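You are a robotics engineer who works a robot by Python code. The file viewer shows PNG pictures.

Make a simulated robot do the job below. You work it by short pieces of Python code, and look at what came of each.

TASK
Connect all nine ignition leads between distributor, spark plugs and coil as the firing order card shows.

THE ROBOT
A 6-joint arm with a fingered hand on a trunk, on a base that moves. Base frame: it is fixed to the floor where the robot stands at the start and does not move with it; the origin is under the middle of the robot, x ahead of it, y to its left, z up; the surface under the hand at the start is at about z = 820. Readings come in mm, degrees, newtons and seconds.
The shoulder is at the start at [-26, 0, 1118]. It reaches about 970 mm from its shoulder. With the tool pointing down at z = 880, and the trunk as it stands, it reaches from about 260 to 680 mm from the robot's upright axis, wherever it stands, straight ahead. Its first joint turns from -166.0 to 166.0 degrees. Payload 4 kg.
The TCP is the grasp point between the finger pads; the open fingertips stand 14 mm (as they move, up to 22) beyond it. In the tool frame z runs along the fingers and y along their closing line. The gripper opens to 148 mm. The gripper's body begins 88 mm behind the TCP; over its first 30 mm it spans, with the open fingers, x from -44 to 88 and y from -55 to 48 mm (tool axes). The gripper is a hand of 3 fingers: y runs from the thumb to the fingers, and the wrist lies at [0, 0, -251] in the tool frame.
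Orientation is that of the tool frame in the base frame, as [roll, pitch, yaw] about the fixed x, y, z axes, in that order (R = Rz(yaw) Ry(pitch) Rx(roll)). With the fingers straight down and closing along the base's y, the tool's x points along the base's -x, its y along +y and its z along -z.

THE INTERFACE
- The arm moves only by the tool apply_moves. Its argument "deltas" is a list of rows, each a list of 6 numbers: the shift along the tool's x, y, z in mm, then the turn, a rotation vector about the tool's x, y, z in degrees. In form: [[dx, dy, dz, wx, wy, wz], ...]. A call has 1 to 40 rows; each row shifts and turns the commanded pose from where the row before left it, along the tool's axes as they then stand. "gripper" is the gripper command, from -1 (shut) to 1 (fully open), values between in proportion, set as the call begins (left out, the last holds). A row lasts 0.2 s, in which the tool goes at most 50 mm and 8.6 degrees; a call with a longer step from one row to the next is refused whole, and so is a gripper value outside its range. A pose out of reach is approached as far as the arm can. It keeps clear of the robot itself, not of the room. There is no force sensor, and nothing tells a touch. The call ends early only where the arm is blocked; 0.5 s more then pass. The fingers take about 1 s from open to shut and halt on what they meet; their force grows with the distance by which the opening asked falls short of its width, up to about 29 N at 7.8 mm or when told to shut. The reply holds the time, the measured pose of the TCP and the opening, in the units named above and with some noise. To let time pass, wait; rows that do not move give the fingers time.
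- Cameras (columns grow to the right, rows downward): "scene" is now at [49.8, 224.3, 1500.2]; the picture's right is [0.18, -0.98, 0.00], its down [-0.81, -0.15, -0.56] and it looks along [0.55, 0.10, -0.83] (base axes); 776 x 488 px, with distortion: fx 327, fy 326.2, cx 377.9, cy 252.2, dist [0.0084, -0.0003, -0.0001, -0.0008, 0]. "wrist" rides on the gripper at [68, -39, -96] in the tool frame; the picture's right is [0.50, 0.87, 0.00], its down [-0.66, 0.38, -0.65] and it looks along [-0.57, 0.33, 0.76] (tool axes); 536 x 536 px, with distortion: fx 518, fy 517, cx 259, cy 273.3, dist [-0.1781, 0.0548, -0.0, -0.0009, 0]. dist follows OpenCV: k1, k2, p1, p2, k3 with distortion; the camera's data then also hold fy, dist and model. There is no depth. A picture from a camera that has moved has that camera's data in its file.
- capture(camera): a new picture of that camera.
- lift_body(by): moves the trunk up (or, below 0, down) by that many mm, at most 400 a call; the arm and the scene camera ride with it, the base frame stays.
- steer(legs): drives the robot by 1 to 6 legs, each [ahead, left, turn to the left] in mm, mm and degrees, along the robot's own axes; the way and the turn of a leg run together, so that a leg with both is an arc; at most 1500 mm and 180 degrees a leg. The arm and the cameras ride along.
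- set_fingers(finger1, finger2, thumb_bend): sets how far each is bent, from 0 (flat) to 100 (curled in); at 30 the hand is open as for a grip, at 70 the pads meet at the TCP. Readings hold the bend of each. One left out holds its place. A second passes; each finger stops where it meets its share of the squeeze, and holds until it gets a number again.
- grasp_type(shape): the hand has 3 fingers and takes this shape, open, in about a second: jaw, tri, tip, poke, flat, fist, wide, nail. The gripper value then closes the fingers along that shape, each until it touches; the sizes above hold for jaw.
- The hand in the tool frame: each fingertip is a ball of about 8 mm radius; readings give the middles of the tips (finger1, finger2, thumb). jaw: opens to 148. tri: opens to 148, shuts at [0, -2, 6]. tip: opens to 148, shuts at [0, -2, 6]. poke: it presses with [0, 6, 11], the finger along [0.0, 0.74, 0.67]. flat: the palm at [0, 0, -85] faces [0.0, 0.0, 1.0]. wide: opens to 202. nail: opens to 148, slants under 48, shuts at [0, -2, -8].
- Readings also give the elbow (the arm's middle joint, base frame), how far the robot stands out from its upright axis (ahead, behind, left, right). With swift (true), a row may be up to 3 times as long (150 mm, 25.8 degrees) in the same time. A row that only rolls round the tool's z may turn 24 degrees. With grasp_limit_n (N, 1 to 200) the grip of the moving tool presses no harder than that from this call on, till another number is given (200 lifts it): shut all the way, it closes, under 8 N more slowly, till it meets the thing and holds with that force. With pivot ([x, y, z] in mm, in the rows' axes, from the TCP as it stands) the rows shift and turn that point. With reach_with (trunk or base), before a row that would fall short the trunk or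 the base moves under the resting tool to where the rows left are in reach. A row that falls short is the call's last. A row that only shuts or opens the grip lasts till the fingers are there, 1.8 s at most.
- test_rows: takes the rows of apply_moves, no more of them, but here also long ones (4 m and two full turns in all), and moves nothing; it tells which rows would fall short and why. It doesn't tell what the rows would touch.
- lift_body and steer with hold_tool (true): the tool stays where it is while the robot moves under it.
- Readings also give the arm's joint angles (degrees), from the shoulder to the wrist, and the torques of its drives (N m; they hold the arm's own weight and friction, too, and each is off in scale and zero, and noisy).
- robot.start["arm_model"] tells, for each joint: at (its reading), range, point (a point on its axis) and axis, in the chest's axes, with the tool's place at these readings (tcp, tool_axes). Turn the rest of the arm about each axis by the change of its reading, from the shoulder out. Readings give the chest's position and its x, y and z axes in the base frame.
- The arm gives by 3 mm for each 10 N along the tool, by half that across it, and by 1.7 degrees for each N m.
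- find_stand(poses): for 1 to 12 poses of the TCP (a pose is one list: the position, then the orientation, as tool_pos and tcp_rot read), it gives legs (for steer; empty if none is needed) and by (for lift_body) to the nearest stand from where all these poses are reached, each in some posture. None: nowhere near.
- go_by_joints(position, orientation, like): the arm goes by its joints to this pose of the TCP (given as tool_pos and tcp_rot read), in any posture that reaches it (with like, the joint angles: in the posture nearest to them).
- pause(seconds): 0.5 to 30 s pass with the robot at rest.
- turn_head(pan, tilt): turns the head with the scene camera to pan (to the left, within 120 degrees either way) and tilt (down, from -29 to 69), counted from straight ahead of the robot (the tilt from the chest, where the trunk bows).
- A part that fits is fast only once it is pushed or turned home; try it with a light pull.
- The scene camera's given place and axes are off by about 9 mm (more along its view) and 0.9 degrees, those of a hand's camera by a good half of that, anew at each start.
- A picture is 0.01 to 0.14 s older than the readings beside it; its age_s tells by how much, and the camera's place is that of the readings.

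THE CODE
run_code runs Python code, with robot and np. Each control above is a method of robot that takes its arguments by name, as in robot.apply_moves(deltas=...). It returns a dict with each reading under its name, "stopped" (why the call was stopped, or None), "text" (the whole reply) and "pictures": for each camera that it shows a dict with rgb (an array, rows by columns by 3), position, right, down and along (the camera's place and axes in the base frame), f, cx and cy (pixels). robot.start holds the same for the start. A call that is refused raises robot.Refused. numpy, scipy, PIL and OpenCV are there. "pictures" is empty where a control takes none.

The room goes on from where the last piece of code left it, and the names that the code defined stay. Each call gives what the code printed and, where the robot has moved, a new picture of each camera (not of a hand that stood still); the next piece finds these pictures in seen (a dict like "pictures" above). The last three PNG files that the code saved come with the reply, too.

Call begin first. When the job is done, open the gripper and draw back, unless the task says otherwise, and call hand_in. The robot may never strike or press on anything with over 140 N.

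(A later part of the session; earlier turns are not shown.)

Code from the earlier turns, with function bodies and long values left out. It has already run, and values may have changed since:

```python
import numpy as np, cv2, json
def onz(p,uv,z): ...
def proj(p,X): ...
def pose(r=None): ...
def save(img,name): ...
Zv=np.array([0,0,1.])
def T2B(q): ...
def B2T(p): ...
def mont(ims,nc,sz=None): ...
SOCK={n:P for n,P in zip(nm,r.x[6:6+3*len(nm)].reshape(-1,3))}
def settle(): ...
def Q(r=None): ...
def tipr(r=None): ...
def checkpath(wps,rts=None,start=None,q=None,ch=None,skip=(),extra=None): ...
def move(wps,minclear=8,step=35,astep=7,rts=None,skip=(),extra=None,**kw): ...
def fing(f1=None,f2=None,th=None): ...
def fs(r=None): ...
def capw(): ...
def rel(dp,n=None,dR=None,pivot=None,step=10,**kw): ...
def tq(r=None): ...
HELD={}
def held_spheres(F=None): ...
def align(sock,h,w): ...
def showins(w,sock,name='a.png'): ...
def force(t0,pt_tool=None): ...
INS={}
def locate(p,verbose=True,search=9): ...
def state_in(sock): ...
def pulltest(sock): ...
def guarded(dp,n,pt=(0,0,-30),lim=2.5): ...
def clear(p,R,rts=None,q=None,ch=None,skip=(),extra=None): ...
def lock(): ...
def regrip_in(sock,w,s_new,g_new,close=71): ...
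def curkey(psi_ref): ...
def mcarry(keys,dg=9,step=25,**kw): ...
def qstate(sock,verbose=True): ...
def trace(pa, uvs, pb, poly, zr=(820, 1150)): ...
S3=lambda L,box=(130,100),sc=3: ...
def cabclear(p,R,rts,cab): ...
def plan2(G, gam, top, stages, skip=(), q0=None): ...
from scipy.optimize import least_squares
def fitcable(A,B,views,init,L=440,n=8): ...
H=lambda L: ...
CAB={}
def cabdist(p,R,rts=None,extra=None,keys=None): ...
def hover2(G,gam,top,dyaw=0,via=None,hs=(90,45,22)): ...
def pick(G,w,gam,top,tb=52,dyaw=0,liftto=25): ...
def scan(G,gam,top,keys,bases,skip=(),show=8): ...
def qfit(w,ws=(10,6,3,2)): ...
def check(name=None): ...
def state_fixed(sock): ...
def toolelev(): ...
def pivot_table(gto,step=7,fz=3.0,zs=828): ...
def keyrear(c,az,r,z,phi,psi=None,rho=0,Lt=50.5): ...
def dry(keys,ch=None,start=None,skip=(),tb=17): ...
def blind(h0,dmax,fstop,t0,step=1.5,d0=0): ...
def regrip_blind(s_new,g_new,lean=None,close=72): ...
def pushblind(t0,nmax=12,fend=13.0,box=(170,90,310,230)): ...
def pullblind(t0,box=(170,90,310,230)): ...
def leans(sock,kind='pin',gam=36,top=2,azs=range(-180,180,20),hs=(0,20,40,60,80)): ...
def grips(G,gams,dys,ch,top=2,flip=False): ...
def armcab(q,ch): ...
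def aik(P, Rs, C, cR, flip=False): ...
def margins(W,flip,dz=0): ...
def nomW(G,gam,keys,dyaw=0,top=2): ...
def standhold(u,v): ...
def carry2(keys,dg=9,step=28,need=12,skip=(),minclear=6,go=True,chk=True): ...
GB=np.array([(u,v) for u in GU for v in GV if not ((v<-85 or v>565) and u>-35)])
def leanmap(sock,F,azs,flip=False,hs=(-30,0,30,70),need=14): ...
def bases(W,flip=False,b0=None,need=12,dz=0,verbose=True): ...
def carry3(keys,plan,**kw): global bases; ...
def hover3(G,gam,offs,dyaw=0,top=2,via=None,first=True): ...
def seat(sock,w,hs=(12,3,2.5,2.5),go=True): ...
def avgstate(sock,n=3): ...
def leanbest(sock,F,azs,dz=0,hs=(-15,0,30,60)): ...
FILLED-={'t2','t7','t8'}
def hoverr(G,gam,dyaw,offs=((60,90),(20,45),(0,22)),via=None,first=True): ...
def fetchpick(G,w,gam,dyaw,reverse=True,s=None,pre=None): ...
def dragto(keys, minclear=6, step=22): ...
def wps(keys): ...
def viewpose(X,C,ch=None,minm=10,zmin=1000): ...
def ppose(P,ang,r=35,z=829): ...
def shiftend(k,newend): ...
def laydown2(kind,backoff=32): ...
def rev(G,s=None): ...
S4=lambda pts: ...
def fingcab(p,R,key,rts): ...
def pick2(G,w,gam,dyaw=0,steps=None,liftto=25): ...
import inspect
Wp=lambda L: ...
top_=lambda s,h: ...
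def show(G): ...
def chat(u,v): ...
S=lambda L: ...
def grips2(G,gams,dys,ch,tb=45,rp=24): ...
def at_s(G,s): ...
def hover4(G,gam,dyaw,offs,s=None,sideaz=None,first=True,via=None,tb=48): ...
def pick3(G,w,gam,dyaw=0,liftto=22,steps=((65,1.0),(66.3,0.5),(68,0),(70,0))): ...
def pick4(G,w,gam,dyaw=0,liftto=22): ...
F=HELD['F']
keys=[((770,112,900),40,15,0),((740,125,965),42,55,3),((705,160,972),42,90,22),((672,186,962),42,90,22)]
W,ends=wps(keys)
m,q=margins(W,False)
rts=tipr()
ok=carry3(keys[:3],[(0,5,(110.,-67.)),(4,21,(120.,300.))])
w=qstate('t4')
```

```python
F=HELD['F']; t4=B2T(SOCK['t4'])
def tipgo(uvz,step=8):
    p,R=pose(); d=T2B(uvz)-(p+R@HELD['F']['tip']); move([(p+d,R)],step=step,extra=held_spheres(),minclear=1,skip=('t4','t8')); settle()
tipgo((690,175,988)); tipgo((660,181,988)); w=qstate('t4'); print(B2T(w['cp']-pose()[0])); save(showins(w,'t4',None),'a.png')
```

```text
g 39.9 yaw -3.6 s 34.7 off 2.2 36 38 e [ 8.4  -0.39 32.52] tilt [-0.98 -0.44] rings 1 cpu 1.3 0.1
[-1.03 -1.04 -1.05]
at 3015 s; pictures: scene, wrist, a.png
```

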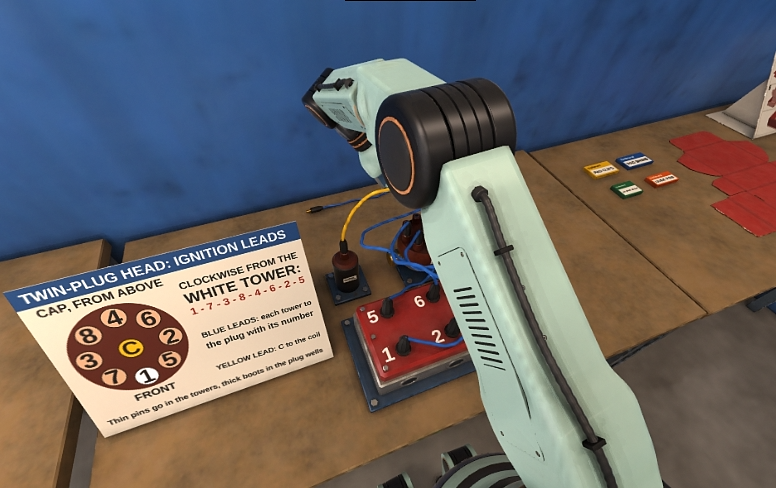

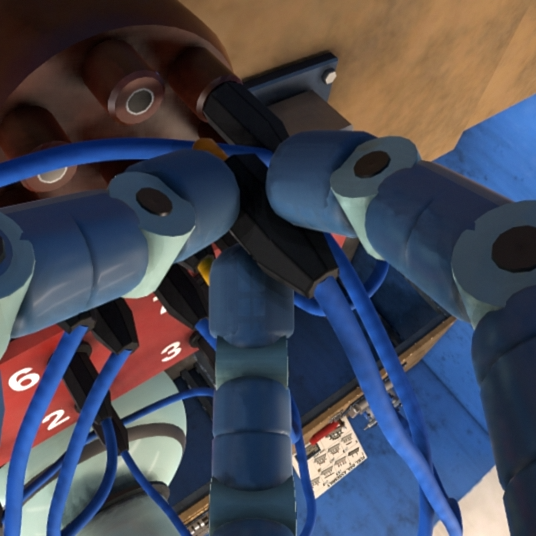

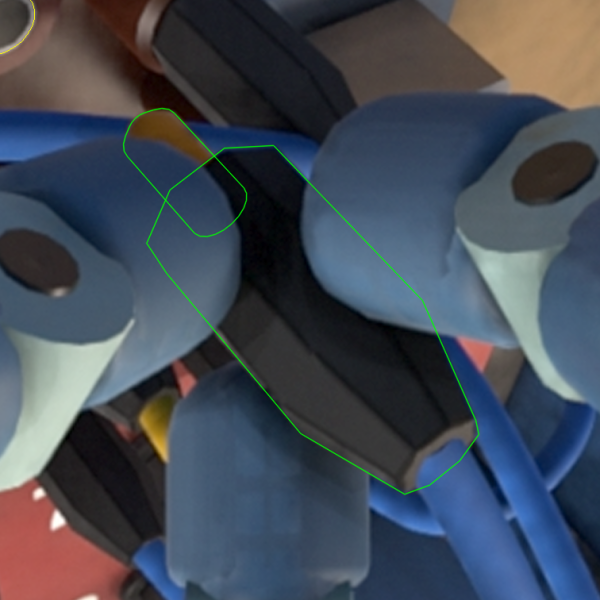

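```python
ims=[]
w['e']=w['e']-T2B([14.5,0,0]); align('t4',32,w); w=qstate('t4'); ims.append(w['rgb'])
w['e']=w['e']-T2B([14.5,0,0]); align('t4',12,w); w=qstate('t4'); ims.append(w['rgb'])
w['e']=w['e']-T2B([14.5,0,0]); align('t4',3,w); w=qstate('t4'); ims.append(w['rgb'])
save(mont(ims,3,(536,536)),'a.png')
```

```text
g 40.1 yaw -3.3 s 34.8 off 2.2 37 42 e [14.72  0.94 32.89] tilt [ 0.44 -0.41] rings 1 cpu 1.2 0.1
g 39.3 yaw -3.6 s 34.6 off 1.9 42 47 e [13.85 -0.72 12.34] tilt [-0.52 -0.33] rings 0 cpu 1.0 0.0
g 40.6 yaw -3.0 s 34.6 off 2.3 42 47 e [15.35  1.49  2.62] tilt [0.83 1.01] rings 0 cpu 1.2 0.0
at 3019 s; pictures: scene, wrist, a.png
```

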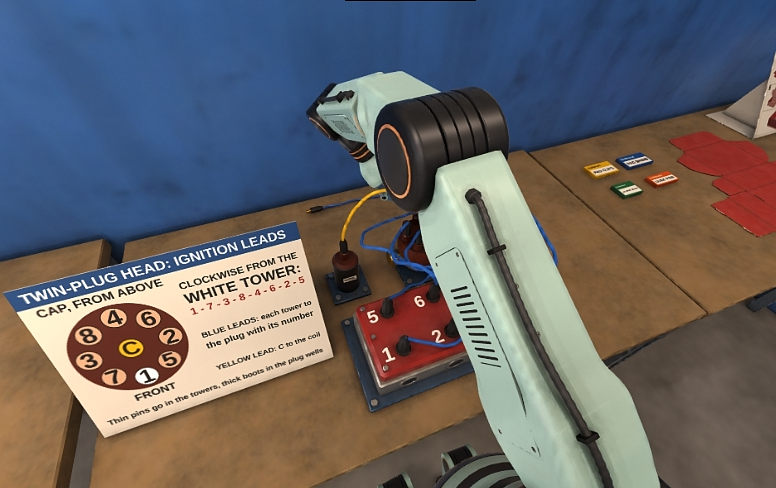

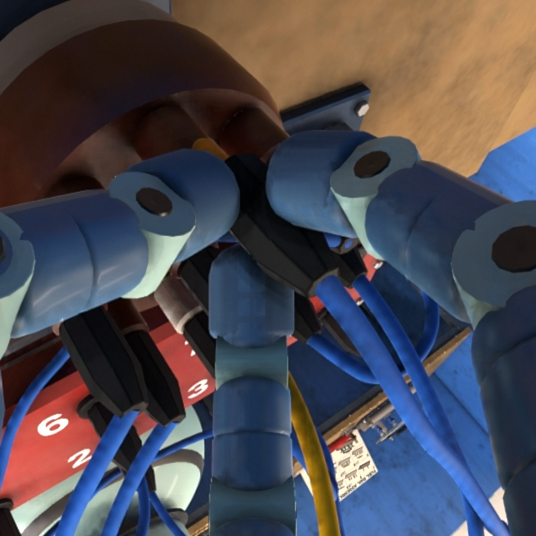

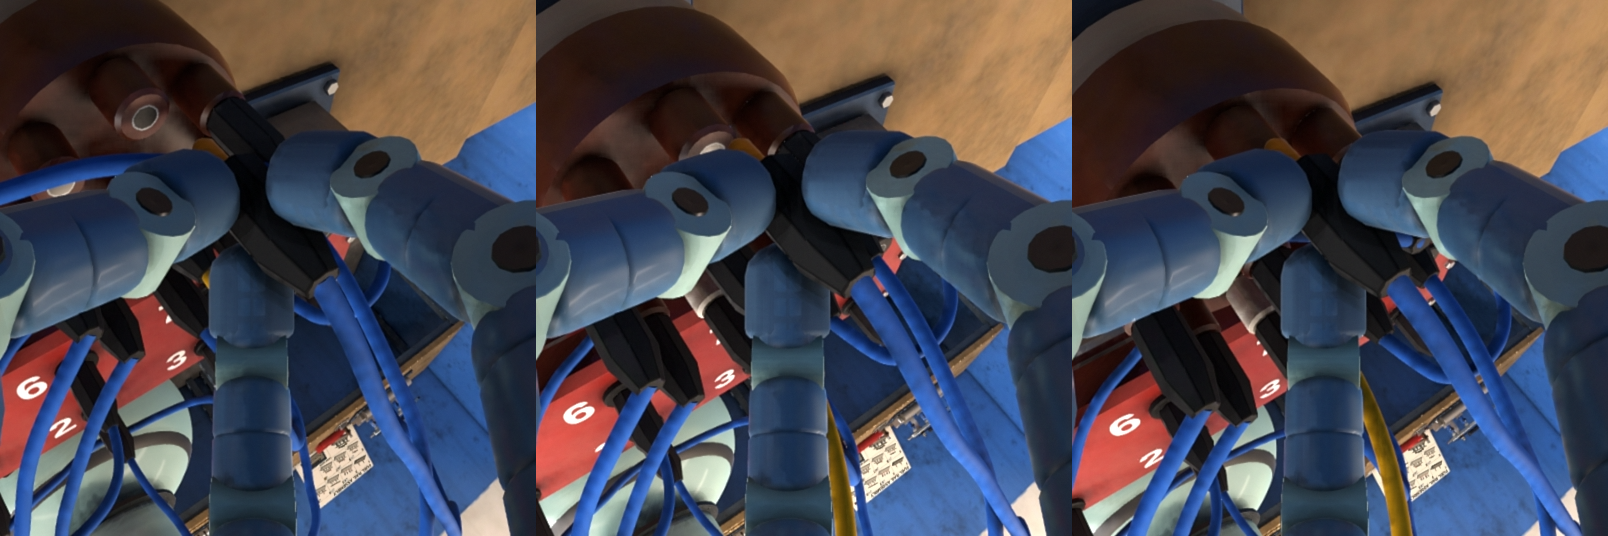

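```python
rel([0,0,1.2]); settle(); t0=tq(); ims=[]
for k in range(3):
    rel(T2B([-4.6,-0.15,0])); settle(); print(force(t0)); ims.append(capw()['rgb'][60:330,110:380])
w=qstate('t4'); save(showins(w,'t4',None),'a.png'); save(mont(ims,3,(540,540)),'b.png')
```

```text
[-0.06 -0.08 -0.1 ]
[0.13 0.25 0.34]
[0.22 0.24 0.23]
g 40.6 yaw -3.9 s 34.7 off 2.2 43 47 e [0.94 1.85 5.37] tilt [0.05 1.48] rings 0 cpu 0.9 0.0
at 3024 s; pictures: scene, wrist, a.png, b.png
```

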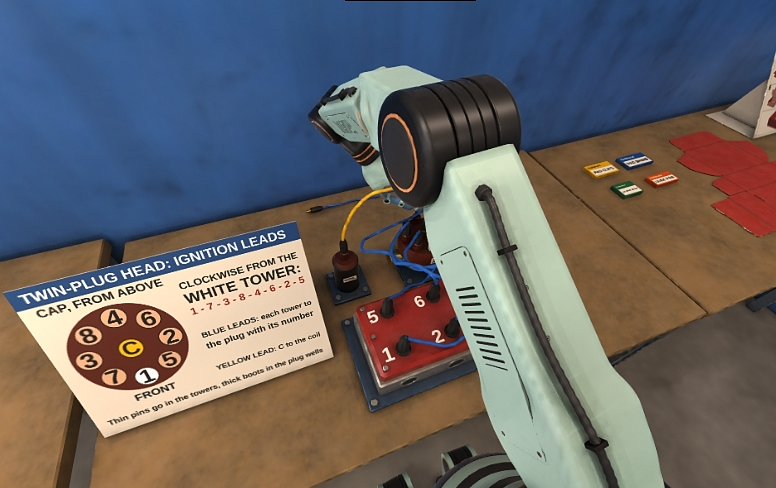

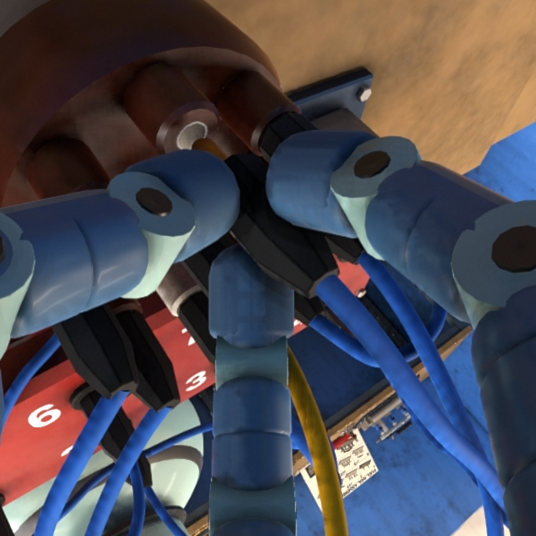

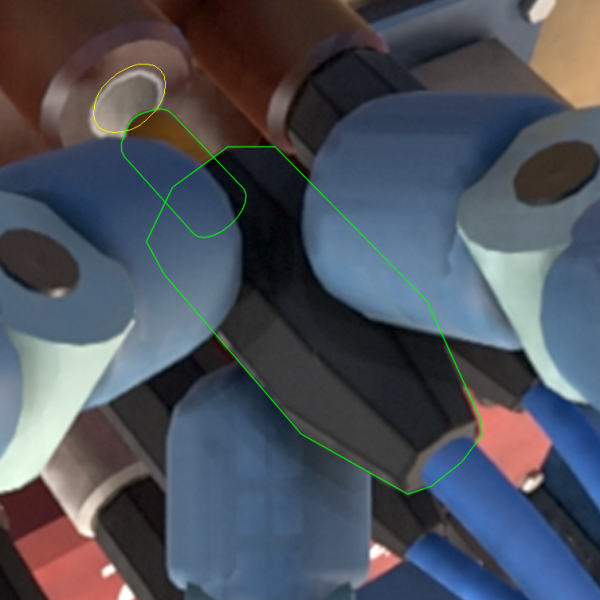

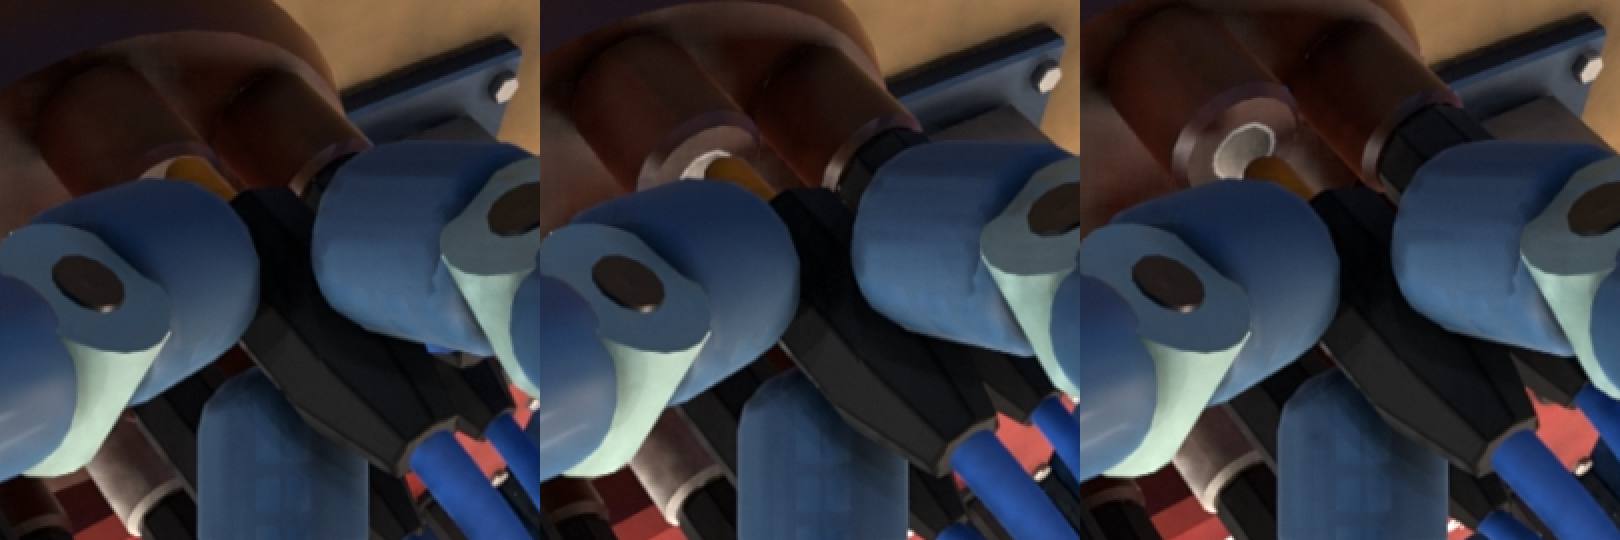

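```python
def ringshow(w,sock,shifts,rad=4.3,box=(160,105,230,165),sc=12):
    im=cv2.resize(w['rgb'][box[1]:box[3],box[0]:box[2]],None,fx=sc,fy=sc,interpolation=cv2.INTER_CUBIC).copy(); th=np.linspace(0,2*np.pi,60)
    for sh,col in zip(shifts,[(255,255,0),(0,255,0),(255,0,255)]):
        P=proj(w,SOCK[sock]-T2B(sh)+rad*np.c_[np.cos(th),np.sin(th),0*th]); cv2.polylines(im,[((P-box[:2]+0.5)*sc).astype(np.int32)],True,col,1)
    return im
save(ringshow(w,'t4',[(0,0,0),(-1,-1,-1)]),'a.png')
```

```text
at 3024 s; pictures: a.png
```

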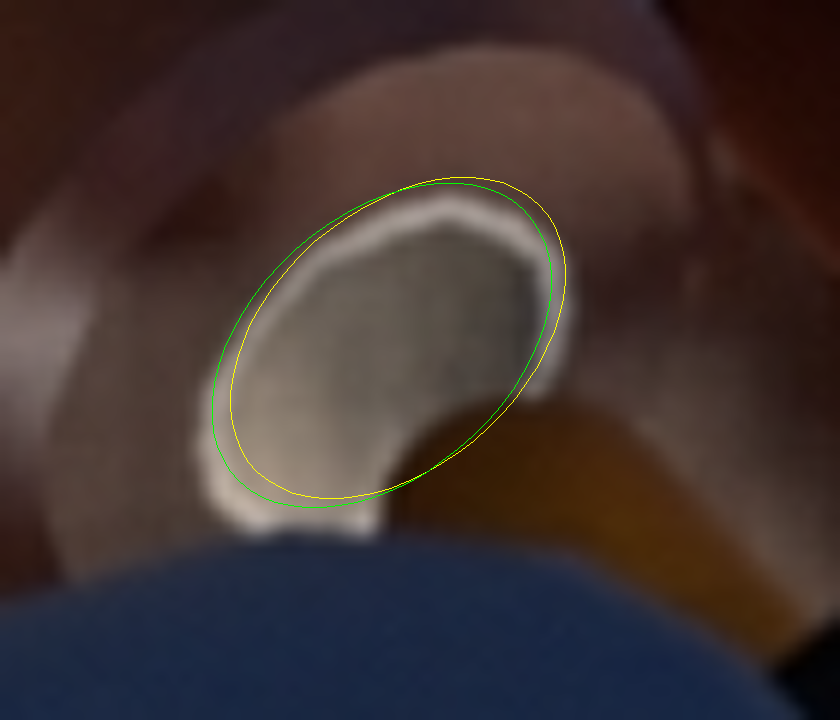

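```python
uv=np.array([384,372])/12-0.5+[160,105]
r=least_squares(lambda x:np.r_[(proj(w,(SOCK['t4']-T2B(x))[None])[0]-uv)/0.3,(x-[-1,-1,-1])/0.7],np.zeros(3)); sh=r.x; e=B2T(w['e'])+sh; print(sh,e)
w['e']=T2B(e); 
ax=np.cross(w['aw'],-Zv); print(np.degrees(np.linalg.norm(ax)))
align('t4',2.5,w); w=state_fixed('t4'); save(ringshow(w,'t4',[(0,0,0),tuple(sh)]),'a.png'); print(B2T(w['e'])+(sh if w['nr']==0 else 0))
```

```text
[-1.38 -7.35  2.48] [-0.44 -5.5   7.85]
1.4777797781739392
locate ['t4'] shift [-0.04 -0.7   0.55] res 0.04
e [ 1.58  6.05 -0.72] tilt [-0.05 -0.16] rings 1
[ 1.58  6.05 -0.72]
at 3025 s; pictures: scene, wrist, a.png
```

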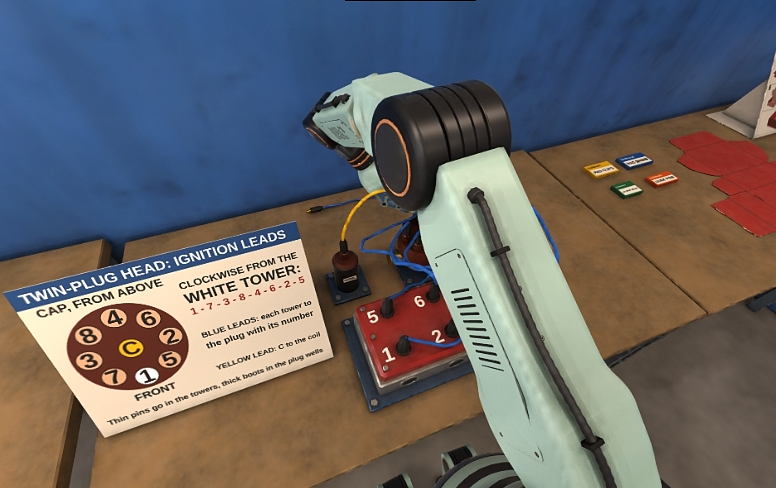

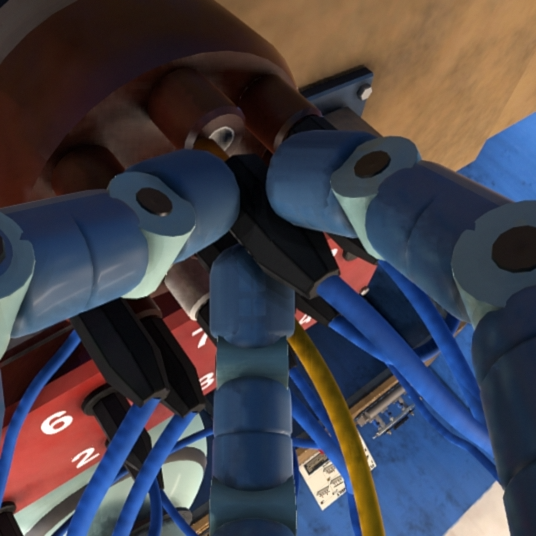

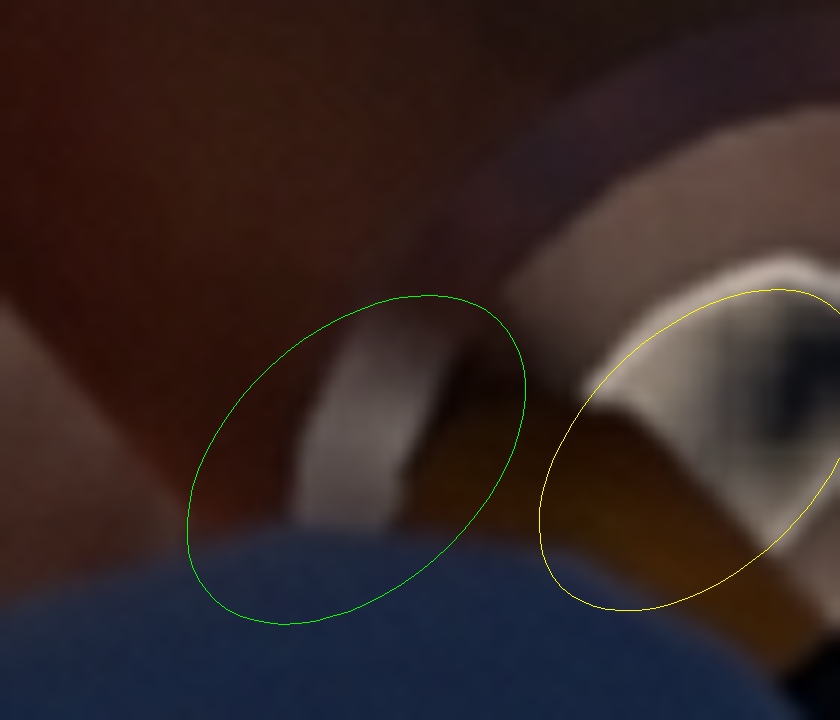

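```python
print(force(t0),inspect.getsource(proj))
rel([0,0,3.5]); settle(); print(force(t0)); rel(T2B([-0.8,-6,0])); settle(); print(force(t0)); fs()
w=qstate('t4'); save(ringshow(w,'t4',[(0,0,0)]),'a.png'); save(showins(w,'t4',None),'b.png')
```

```text
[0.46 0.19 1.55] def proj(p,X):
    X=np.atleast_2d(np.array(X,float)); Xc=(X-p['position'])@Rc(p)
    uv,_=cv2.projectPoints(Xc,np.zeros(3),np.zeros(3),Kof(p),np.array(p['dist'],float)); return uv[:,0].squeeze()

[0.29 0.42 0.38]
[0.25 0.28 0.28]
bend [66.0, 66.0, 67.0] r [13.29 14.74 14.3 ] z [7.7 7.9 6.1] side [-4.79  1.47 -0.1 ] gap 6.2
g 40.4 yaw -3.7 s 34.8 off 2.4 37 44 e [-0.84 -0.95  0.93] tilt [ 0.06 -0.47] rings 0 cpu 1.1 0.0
at 3027 s; pictures: scene, wrist, a.png, b.png
```

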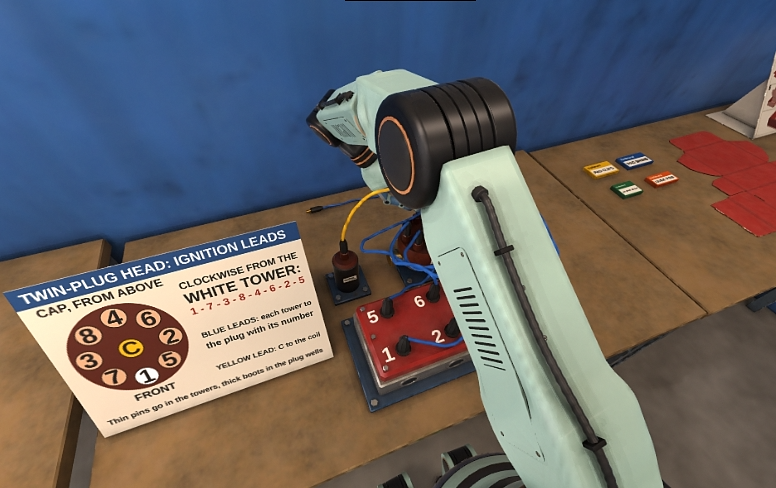

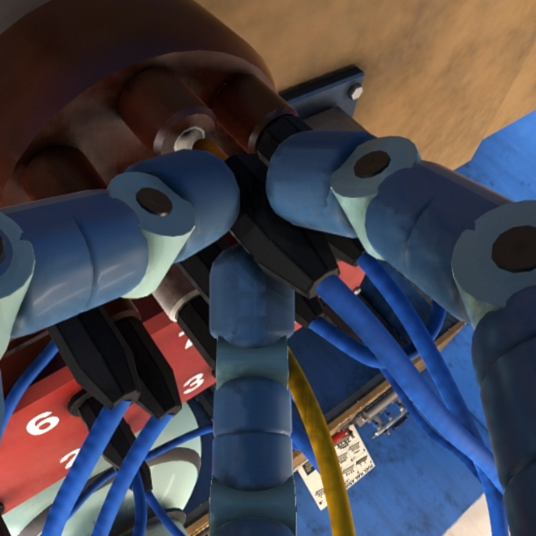

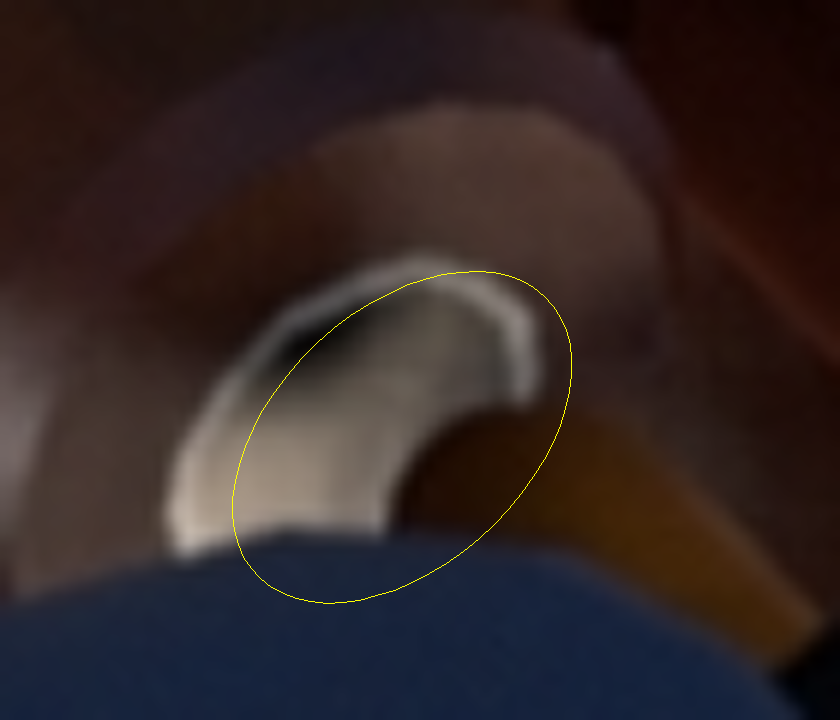

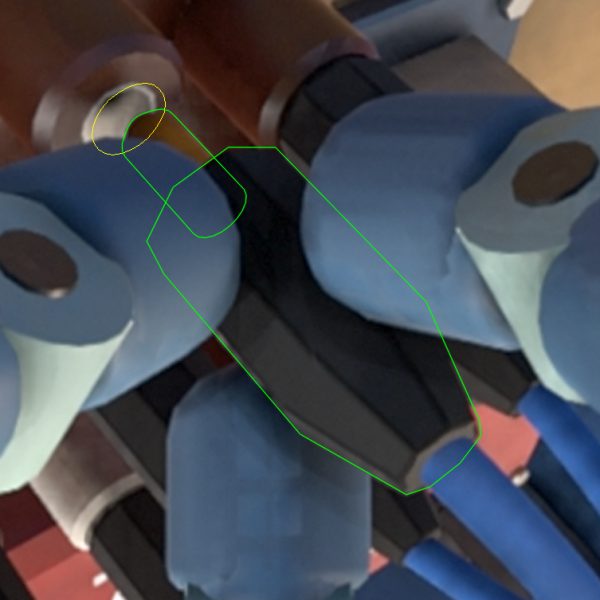

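```python
def eman(w,uv,h): return w['tipw']-onz(w,uv,w['tipw'][2]-h)
e=eman(w,(188.9,140.75),2.8); print(B2T(e),B2T(eman(w,(188.9,140.75),2.0)))
assert np.linalg.norm(e[:2])<3
rel(-e*[1,1,0]); settle(); w=qstate('t4')
def pinshow(w,h,box=(160,105,230,165),sc=12,rad=4.45):
    im=cv2.resize(w['rgb'][box[1]:box[3],box[0]:box[2]],None,fx=sc,fy=sc,interpolation=cv2.INTER_CUBIC).copy(); th=np.linspace(0,2*np.pi,60)
    P=proj(w,w['tipw']-Zv*h+rad*np.c_[np.cos(th),np.sin(th),0*th]); cv2.polylines(im,[((P-box[:2]+0.5)*sc).astype(np.int32)],True,(0,255,0),1); return im
save(pinshow(w,2.8),'a.png')
```

```text
[ 0.38 -1.09  2.8 ] [-0.48 -1.58  2.  ]
g 40.1 yaw -4.1 s 34.6 off 2.2 43 48 e [ 0.29 -0.89  1.94] tilt [-0.38 -0.46] rings 0 cpu 1.1 0.0
at 3028 s; pictures: scene, wrist, a.png
```

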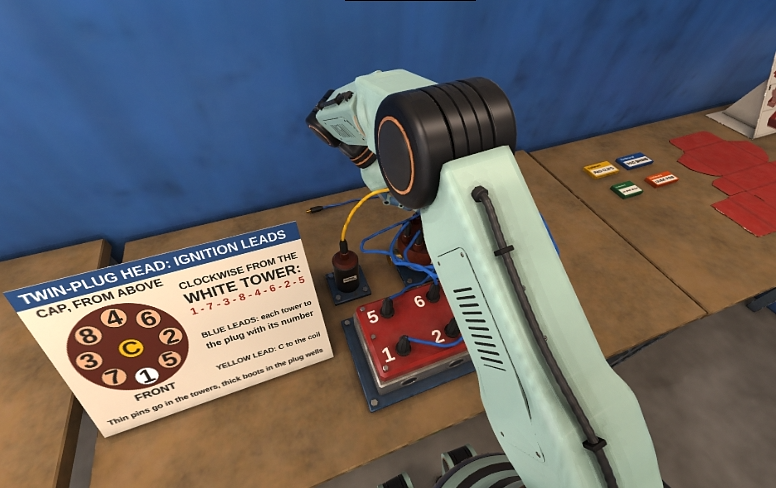

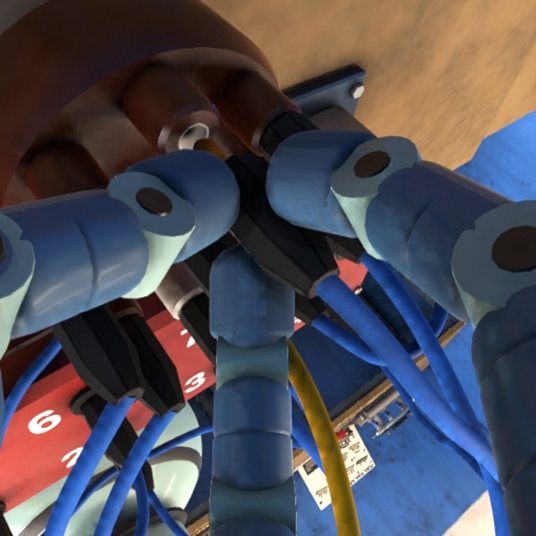

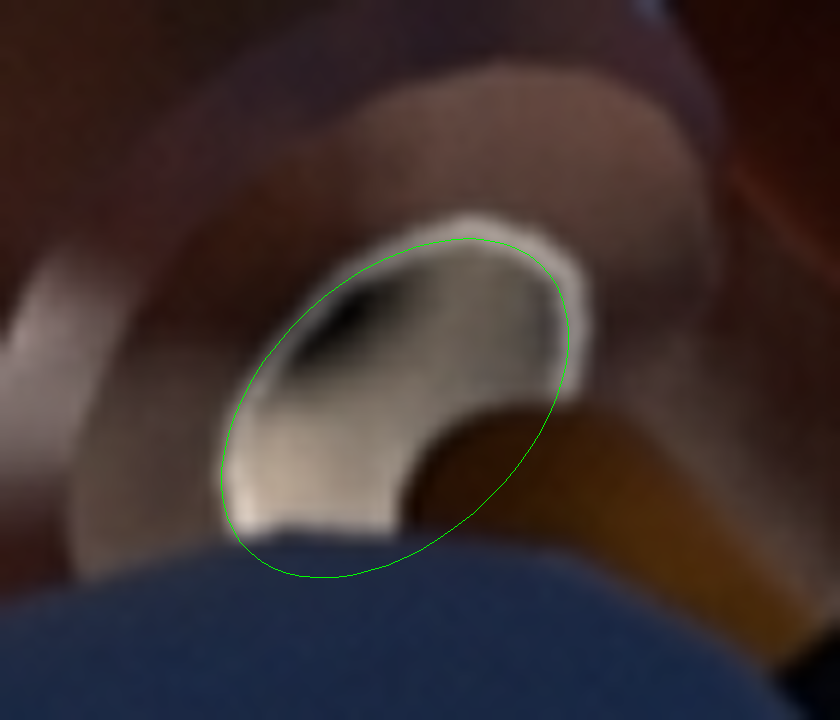

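```python
INS['t0']=tq(); INS['F0']=HELD['F']; d,dep,Fo=blind(2.8,8.5,7.5,INS['t0']); fs()
w=state_in('t4'); w=state_in('t4'); print(B2T(w['e']),HELD['F']['g'],HELD['F']['s'],HELD['F']['inl'],HELD['F']['n'],w['nr']); save(showins(w,'t4',None),'a.png')
```

```text
1.5/-1.3:-0.0N(-0.0,-0.1) 3.0/0.2:-0.1N(0.0,-0.0) 4.5/1.7:0.0N(-0.0,0.0) 6.0/2.8:0.9N(0.1,-0.2) 7.5/3.9:1.7N(0.2,-0.2) 9.0/4.7:3.2N(0.3,-0.1) 10.5/5.8:4.2N(0.4,0.0) 12.0/7.5:3.8N(0.3,-0.2) 13.5/8.3:5.2N(0.5,-0.0) 15.0/9.2:6.5N(0.4,-0.1)
bend [66.0, 65.0, 67.0] r [14.11 15.35 14.3 ] z [8.2 7.6 6.1] side [-2.95  1.01 -0.1 ] gap 7.5
[-0.18  0.27 -9.35] 40.05896804470196 34.498601507210765 29 31 0
at 3038 s; pictures: scene, wrist, a.png
```

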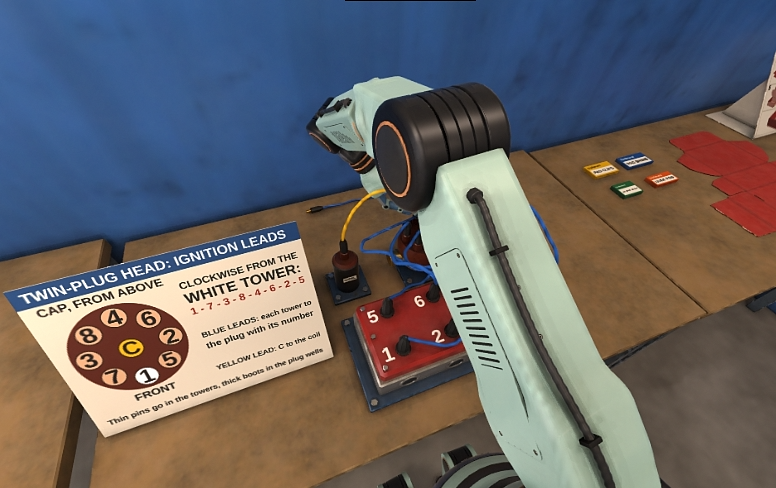

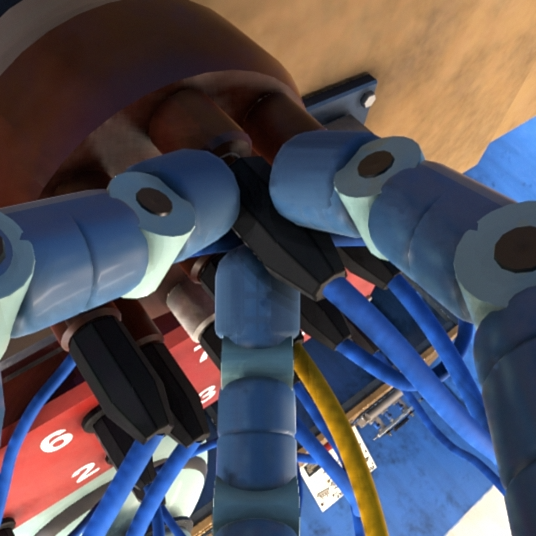

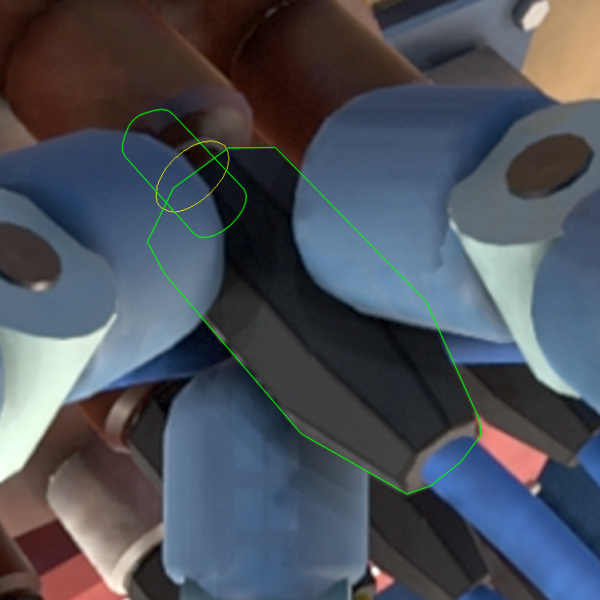

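```python
Fo=force(INS['t0']); rel([0,0,float(np.clip((Fo[2]-1.5)/2.4,0,3))]); settle(); print(force(INS['t0']))
w=state_in('t4'); print(B2T(w['e']),HELD['F']['g'],HELD['F']['s'])
fing(None,None,64); settle()
w=regrip_in('t4',w,38,35,close=72)
save(showins(w,'t4',None),'a.png')
```

```text
[ 0.54 -0.52  2.84]
[-0.17  0.35 -9.3 ] 40.11641570676786 34.872458278964025
shift [-0.18 -1.92  1.66] (8.7, 'in_tC', 9)
bend [65.0, 66.0, 64.0] r [15.63 13.72 19.2 ] z [8.6 8.  5.6] side [-2.33  2.84 -0.1 ] gap 13.9
e [ -0.93   0.81 -10.94] g 34.4 s 38.2 42 46 F [ 0.08 -0.98  5.44]
at 3045 s; pictures: scene, wrist, a.png
```

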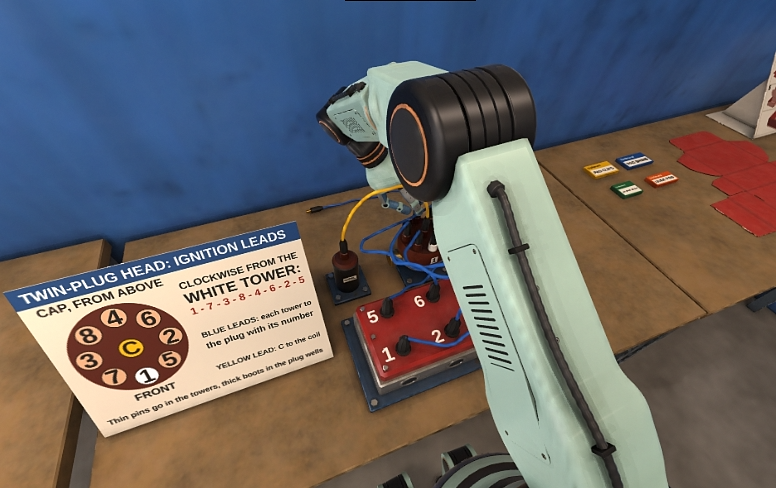

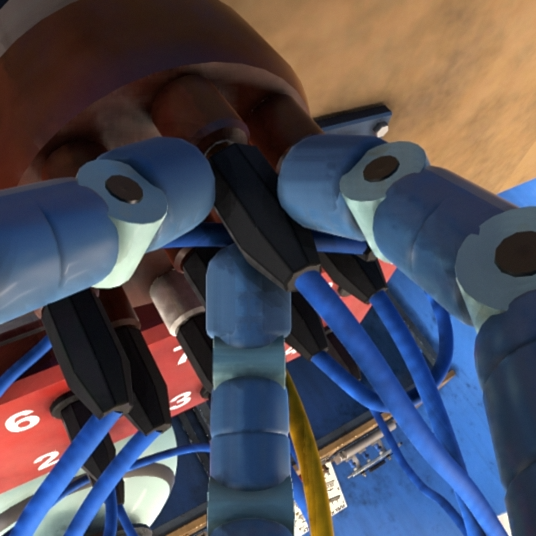

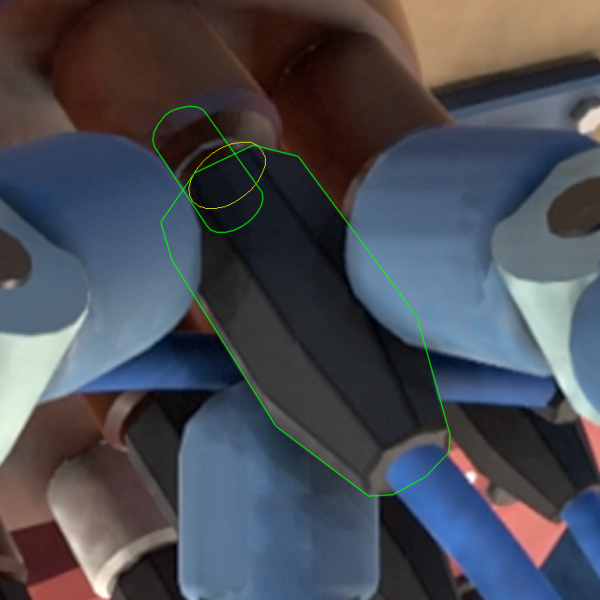

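```python
ck=pushblind(INS['t0'],nmax=9); w=state_in('t4'); w=state_in('t4'); print(ck,B2T(w['e']),HELD['F']['g'],HELD['F']['s'],HELD['F']['inl'],HELD['F']['n']); save(showins(w,'t4',None),'a.png')
```

```text
8.0 8.6 10.5 11.8 12.8 10.7 CLICK 11.9 14.1 [-1.69 -0.93 14.05]
bend [64.0, 65.0, 64.0] r [17.03 15.34 19.2 ] z [8.3 8.2 5.6] side [ 0.9  -0.38 -0.1 ] gap 16.6
True [  0.55   1.22 -15.32] 35.39941819321654 37.44107522242415 41 52
at 3053 s; pictures: scene, wrist, b.png, a.png
```

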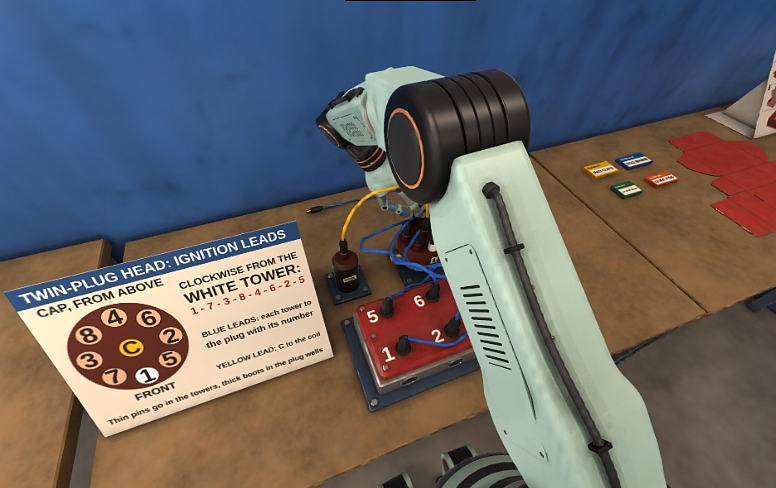

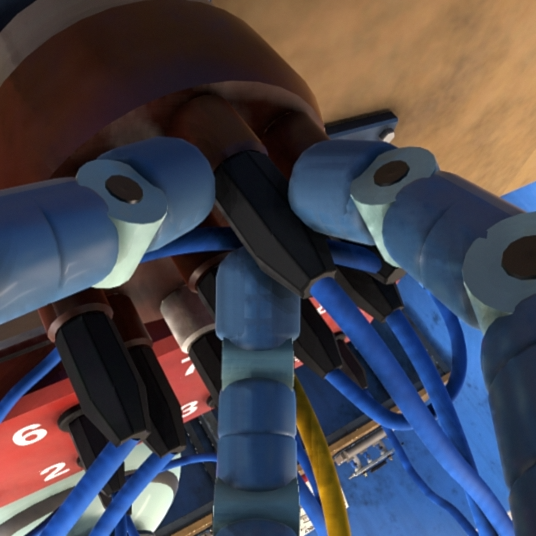

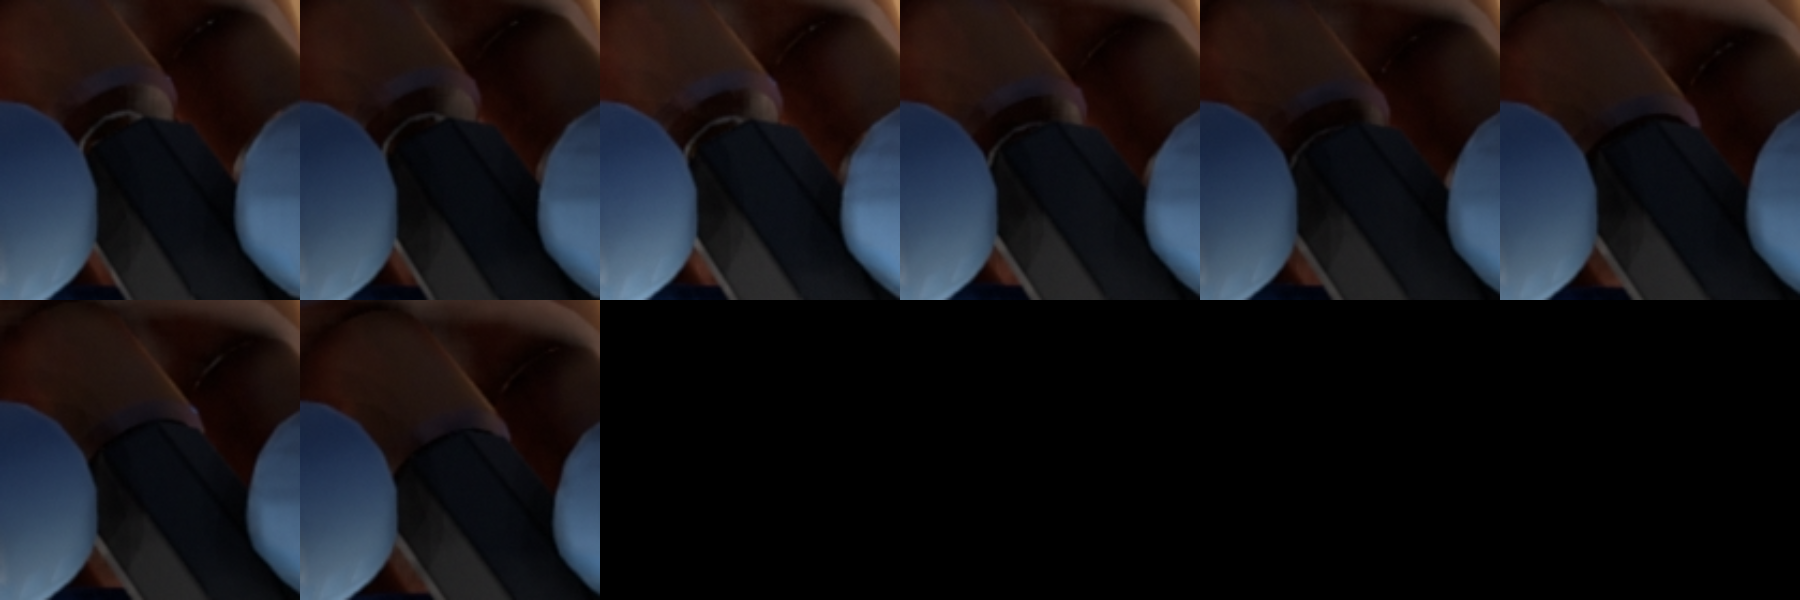

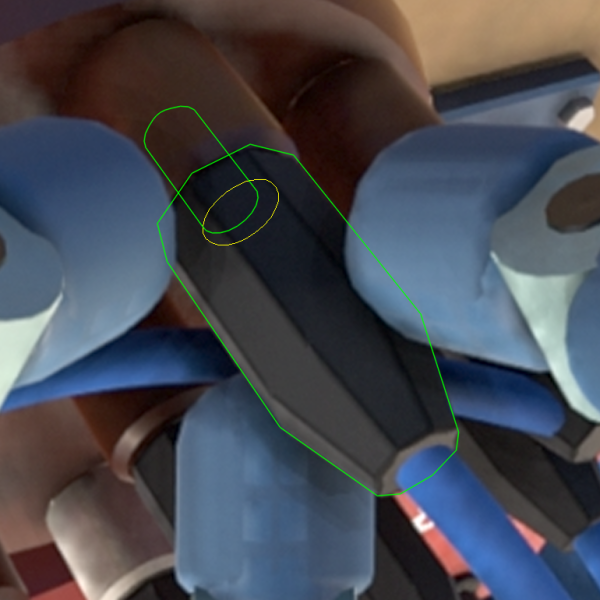

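```python
ok=pulltest('t4')
if ok:
    rel([0,0,1.2]); fing(63,63,63); settle(); FILLED.add('t4'); HELD.pop('F',None); fs()
    g=guarded(Zv*24,4,lim=3.5); print(g)
    p,R=pose(); print(B2T(p),Q())
    for dp in (-R[:,2]*30+Zv*4,-R[:,2]*70,Zv*80):
        print(checkpath([(p+dp,R)]))
```

```text
pull 15.5:9.4N 15.7:3.9N 16.0:-1.8N 16.0:-3.3N 15.6:-4.6N holds | now 14.0:3.7N
bend [63.0, 63.0, 63.0] r [20.61 22.26 20.7 ] z [6.1 5.9 5.9] side [0.69 0.04 0.  ] gap 20.8
True
[ 654.09  187.56 1005.  ] [ -2.9  39.7  70.6 -31.6  81.2 128.1]
{'ok': True, 'qm': 29.2, 'clear': (12.5, 'in_t4', 16), 'q': array([ -4.29,  39.46,  66.2 , -31.09,  85.75, 126.75]), 'dq': np.float64(1.6)}
{'ok': True, 'qm': 23.6, 'clear': (15.4, 'in_t4', 16), 'q': array([ -6.19,  40.2 ,  59.95, -30.63,  91.44, 125.52]), 'dq': np.float64(2.5)}
{'ok': True, 'qm': 25.4, 'clear': (9.4, 'in_t4', 16), 'q': array([ -2.88,  35.49,  64.84, -31.25,  89.6 , 122.81]), 'dq': np.float64(1.5)}
at 3066 s; pictures: scene, wrist
```

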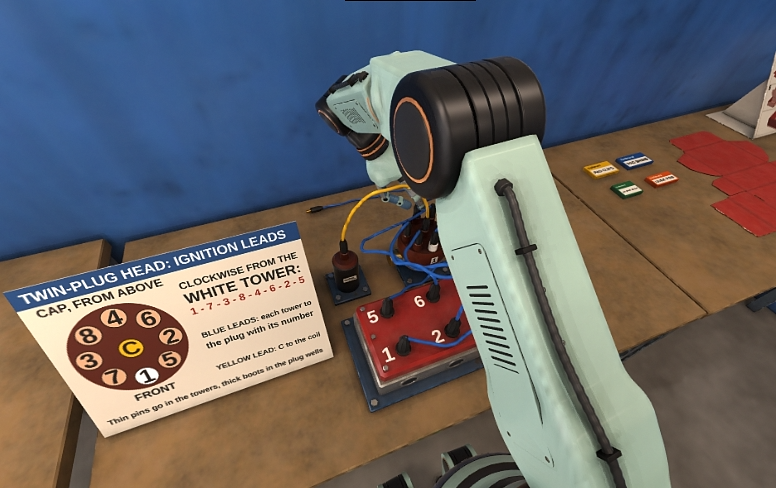

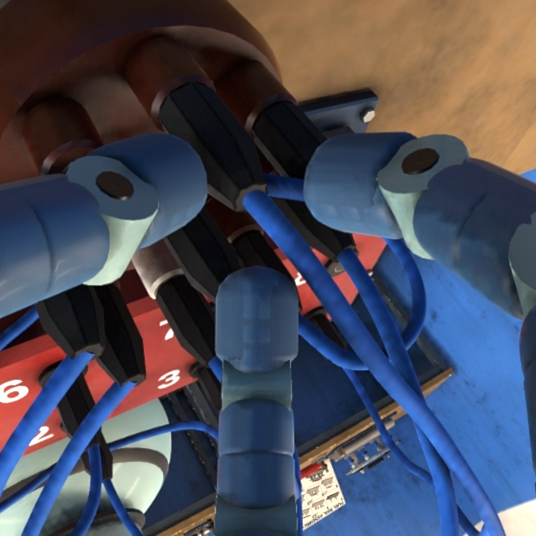

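```python
p,R=pose(); g=guarded(-R[:,2]*30+Zv*4,3,lim=3.5); print(g)
if g: g=guarded(-R[:,2]*45+T2B([10,0,0]),3,lim=4); print(g)
fing(50,50,50); settle(); we=locate(capw(),False); print(we['nr'],B2T(pose()[0])); save(cv2.resize(we['rgb'],None,fx=2,fy=2,interpolation=cv2.INTER_CUBIC),'b.png')
```

```text
True
True
0 [ 682.25  228.89 1071.1 ]
at 3075 s; pictures: scene, wrist, b.png
```

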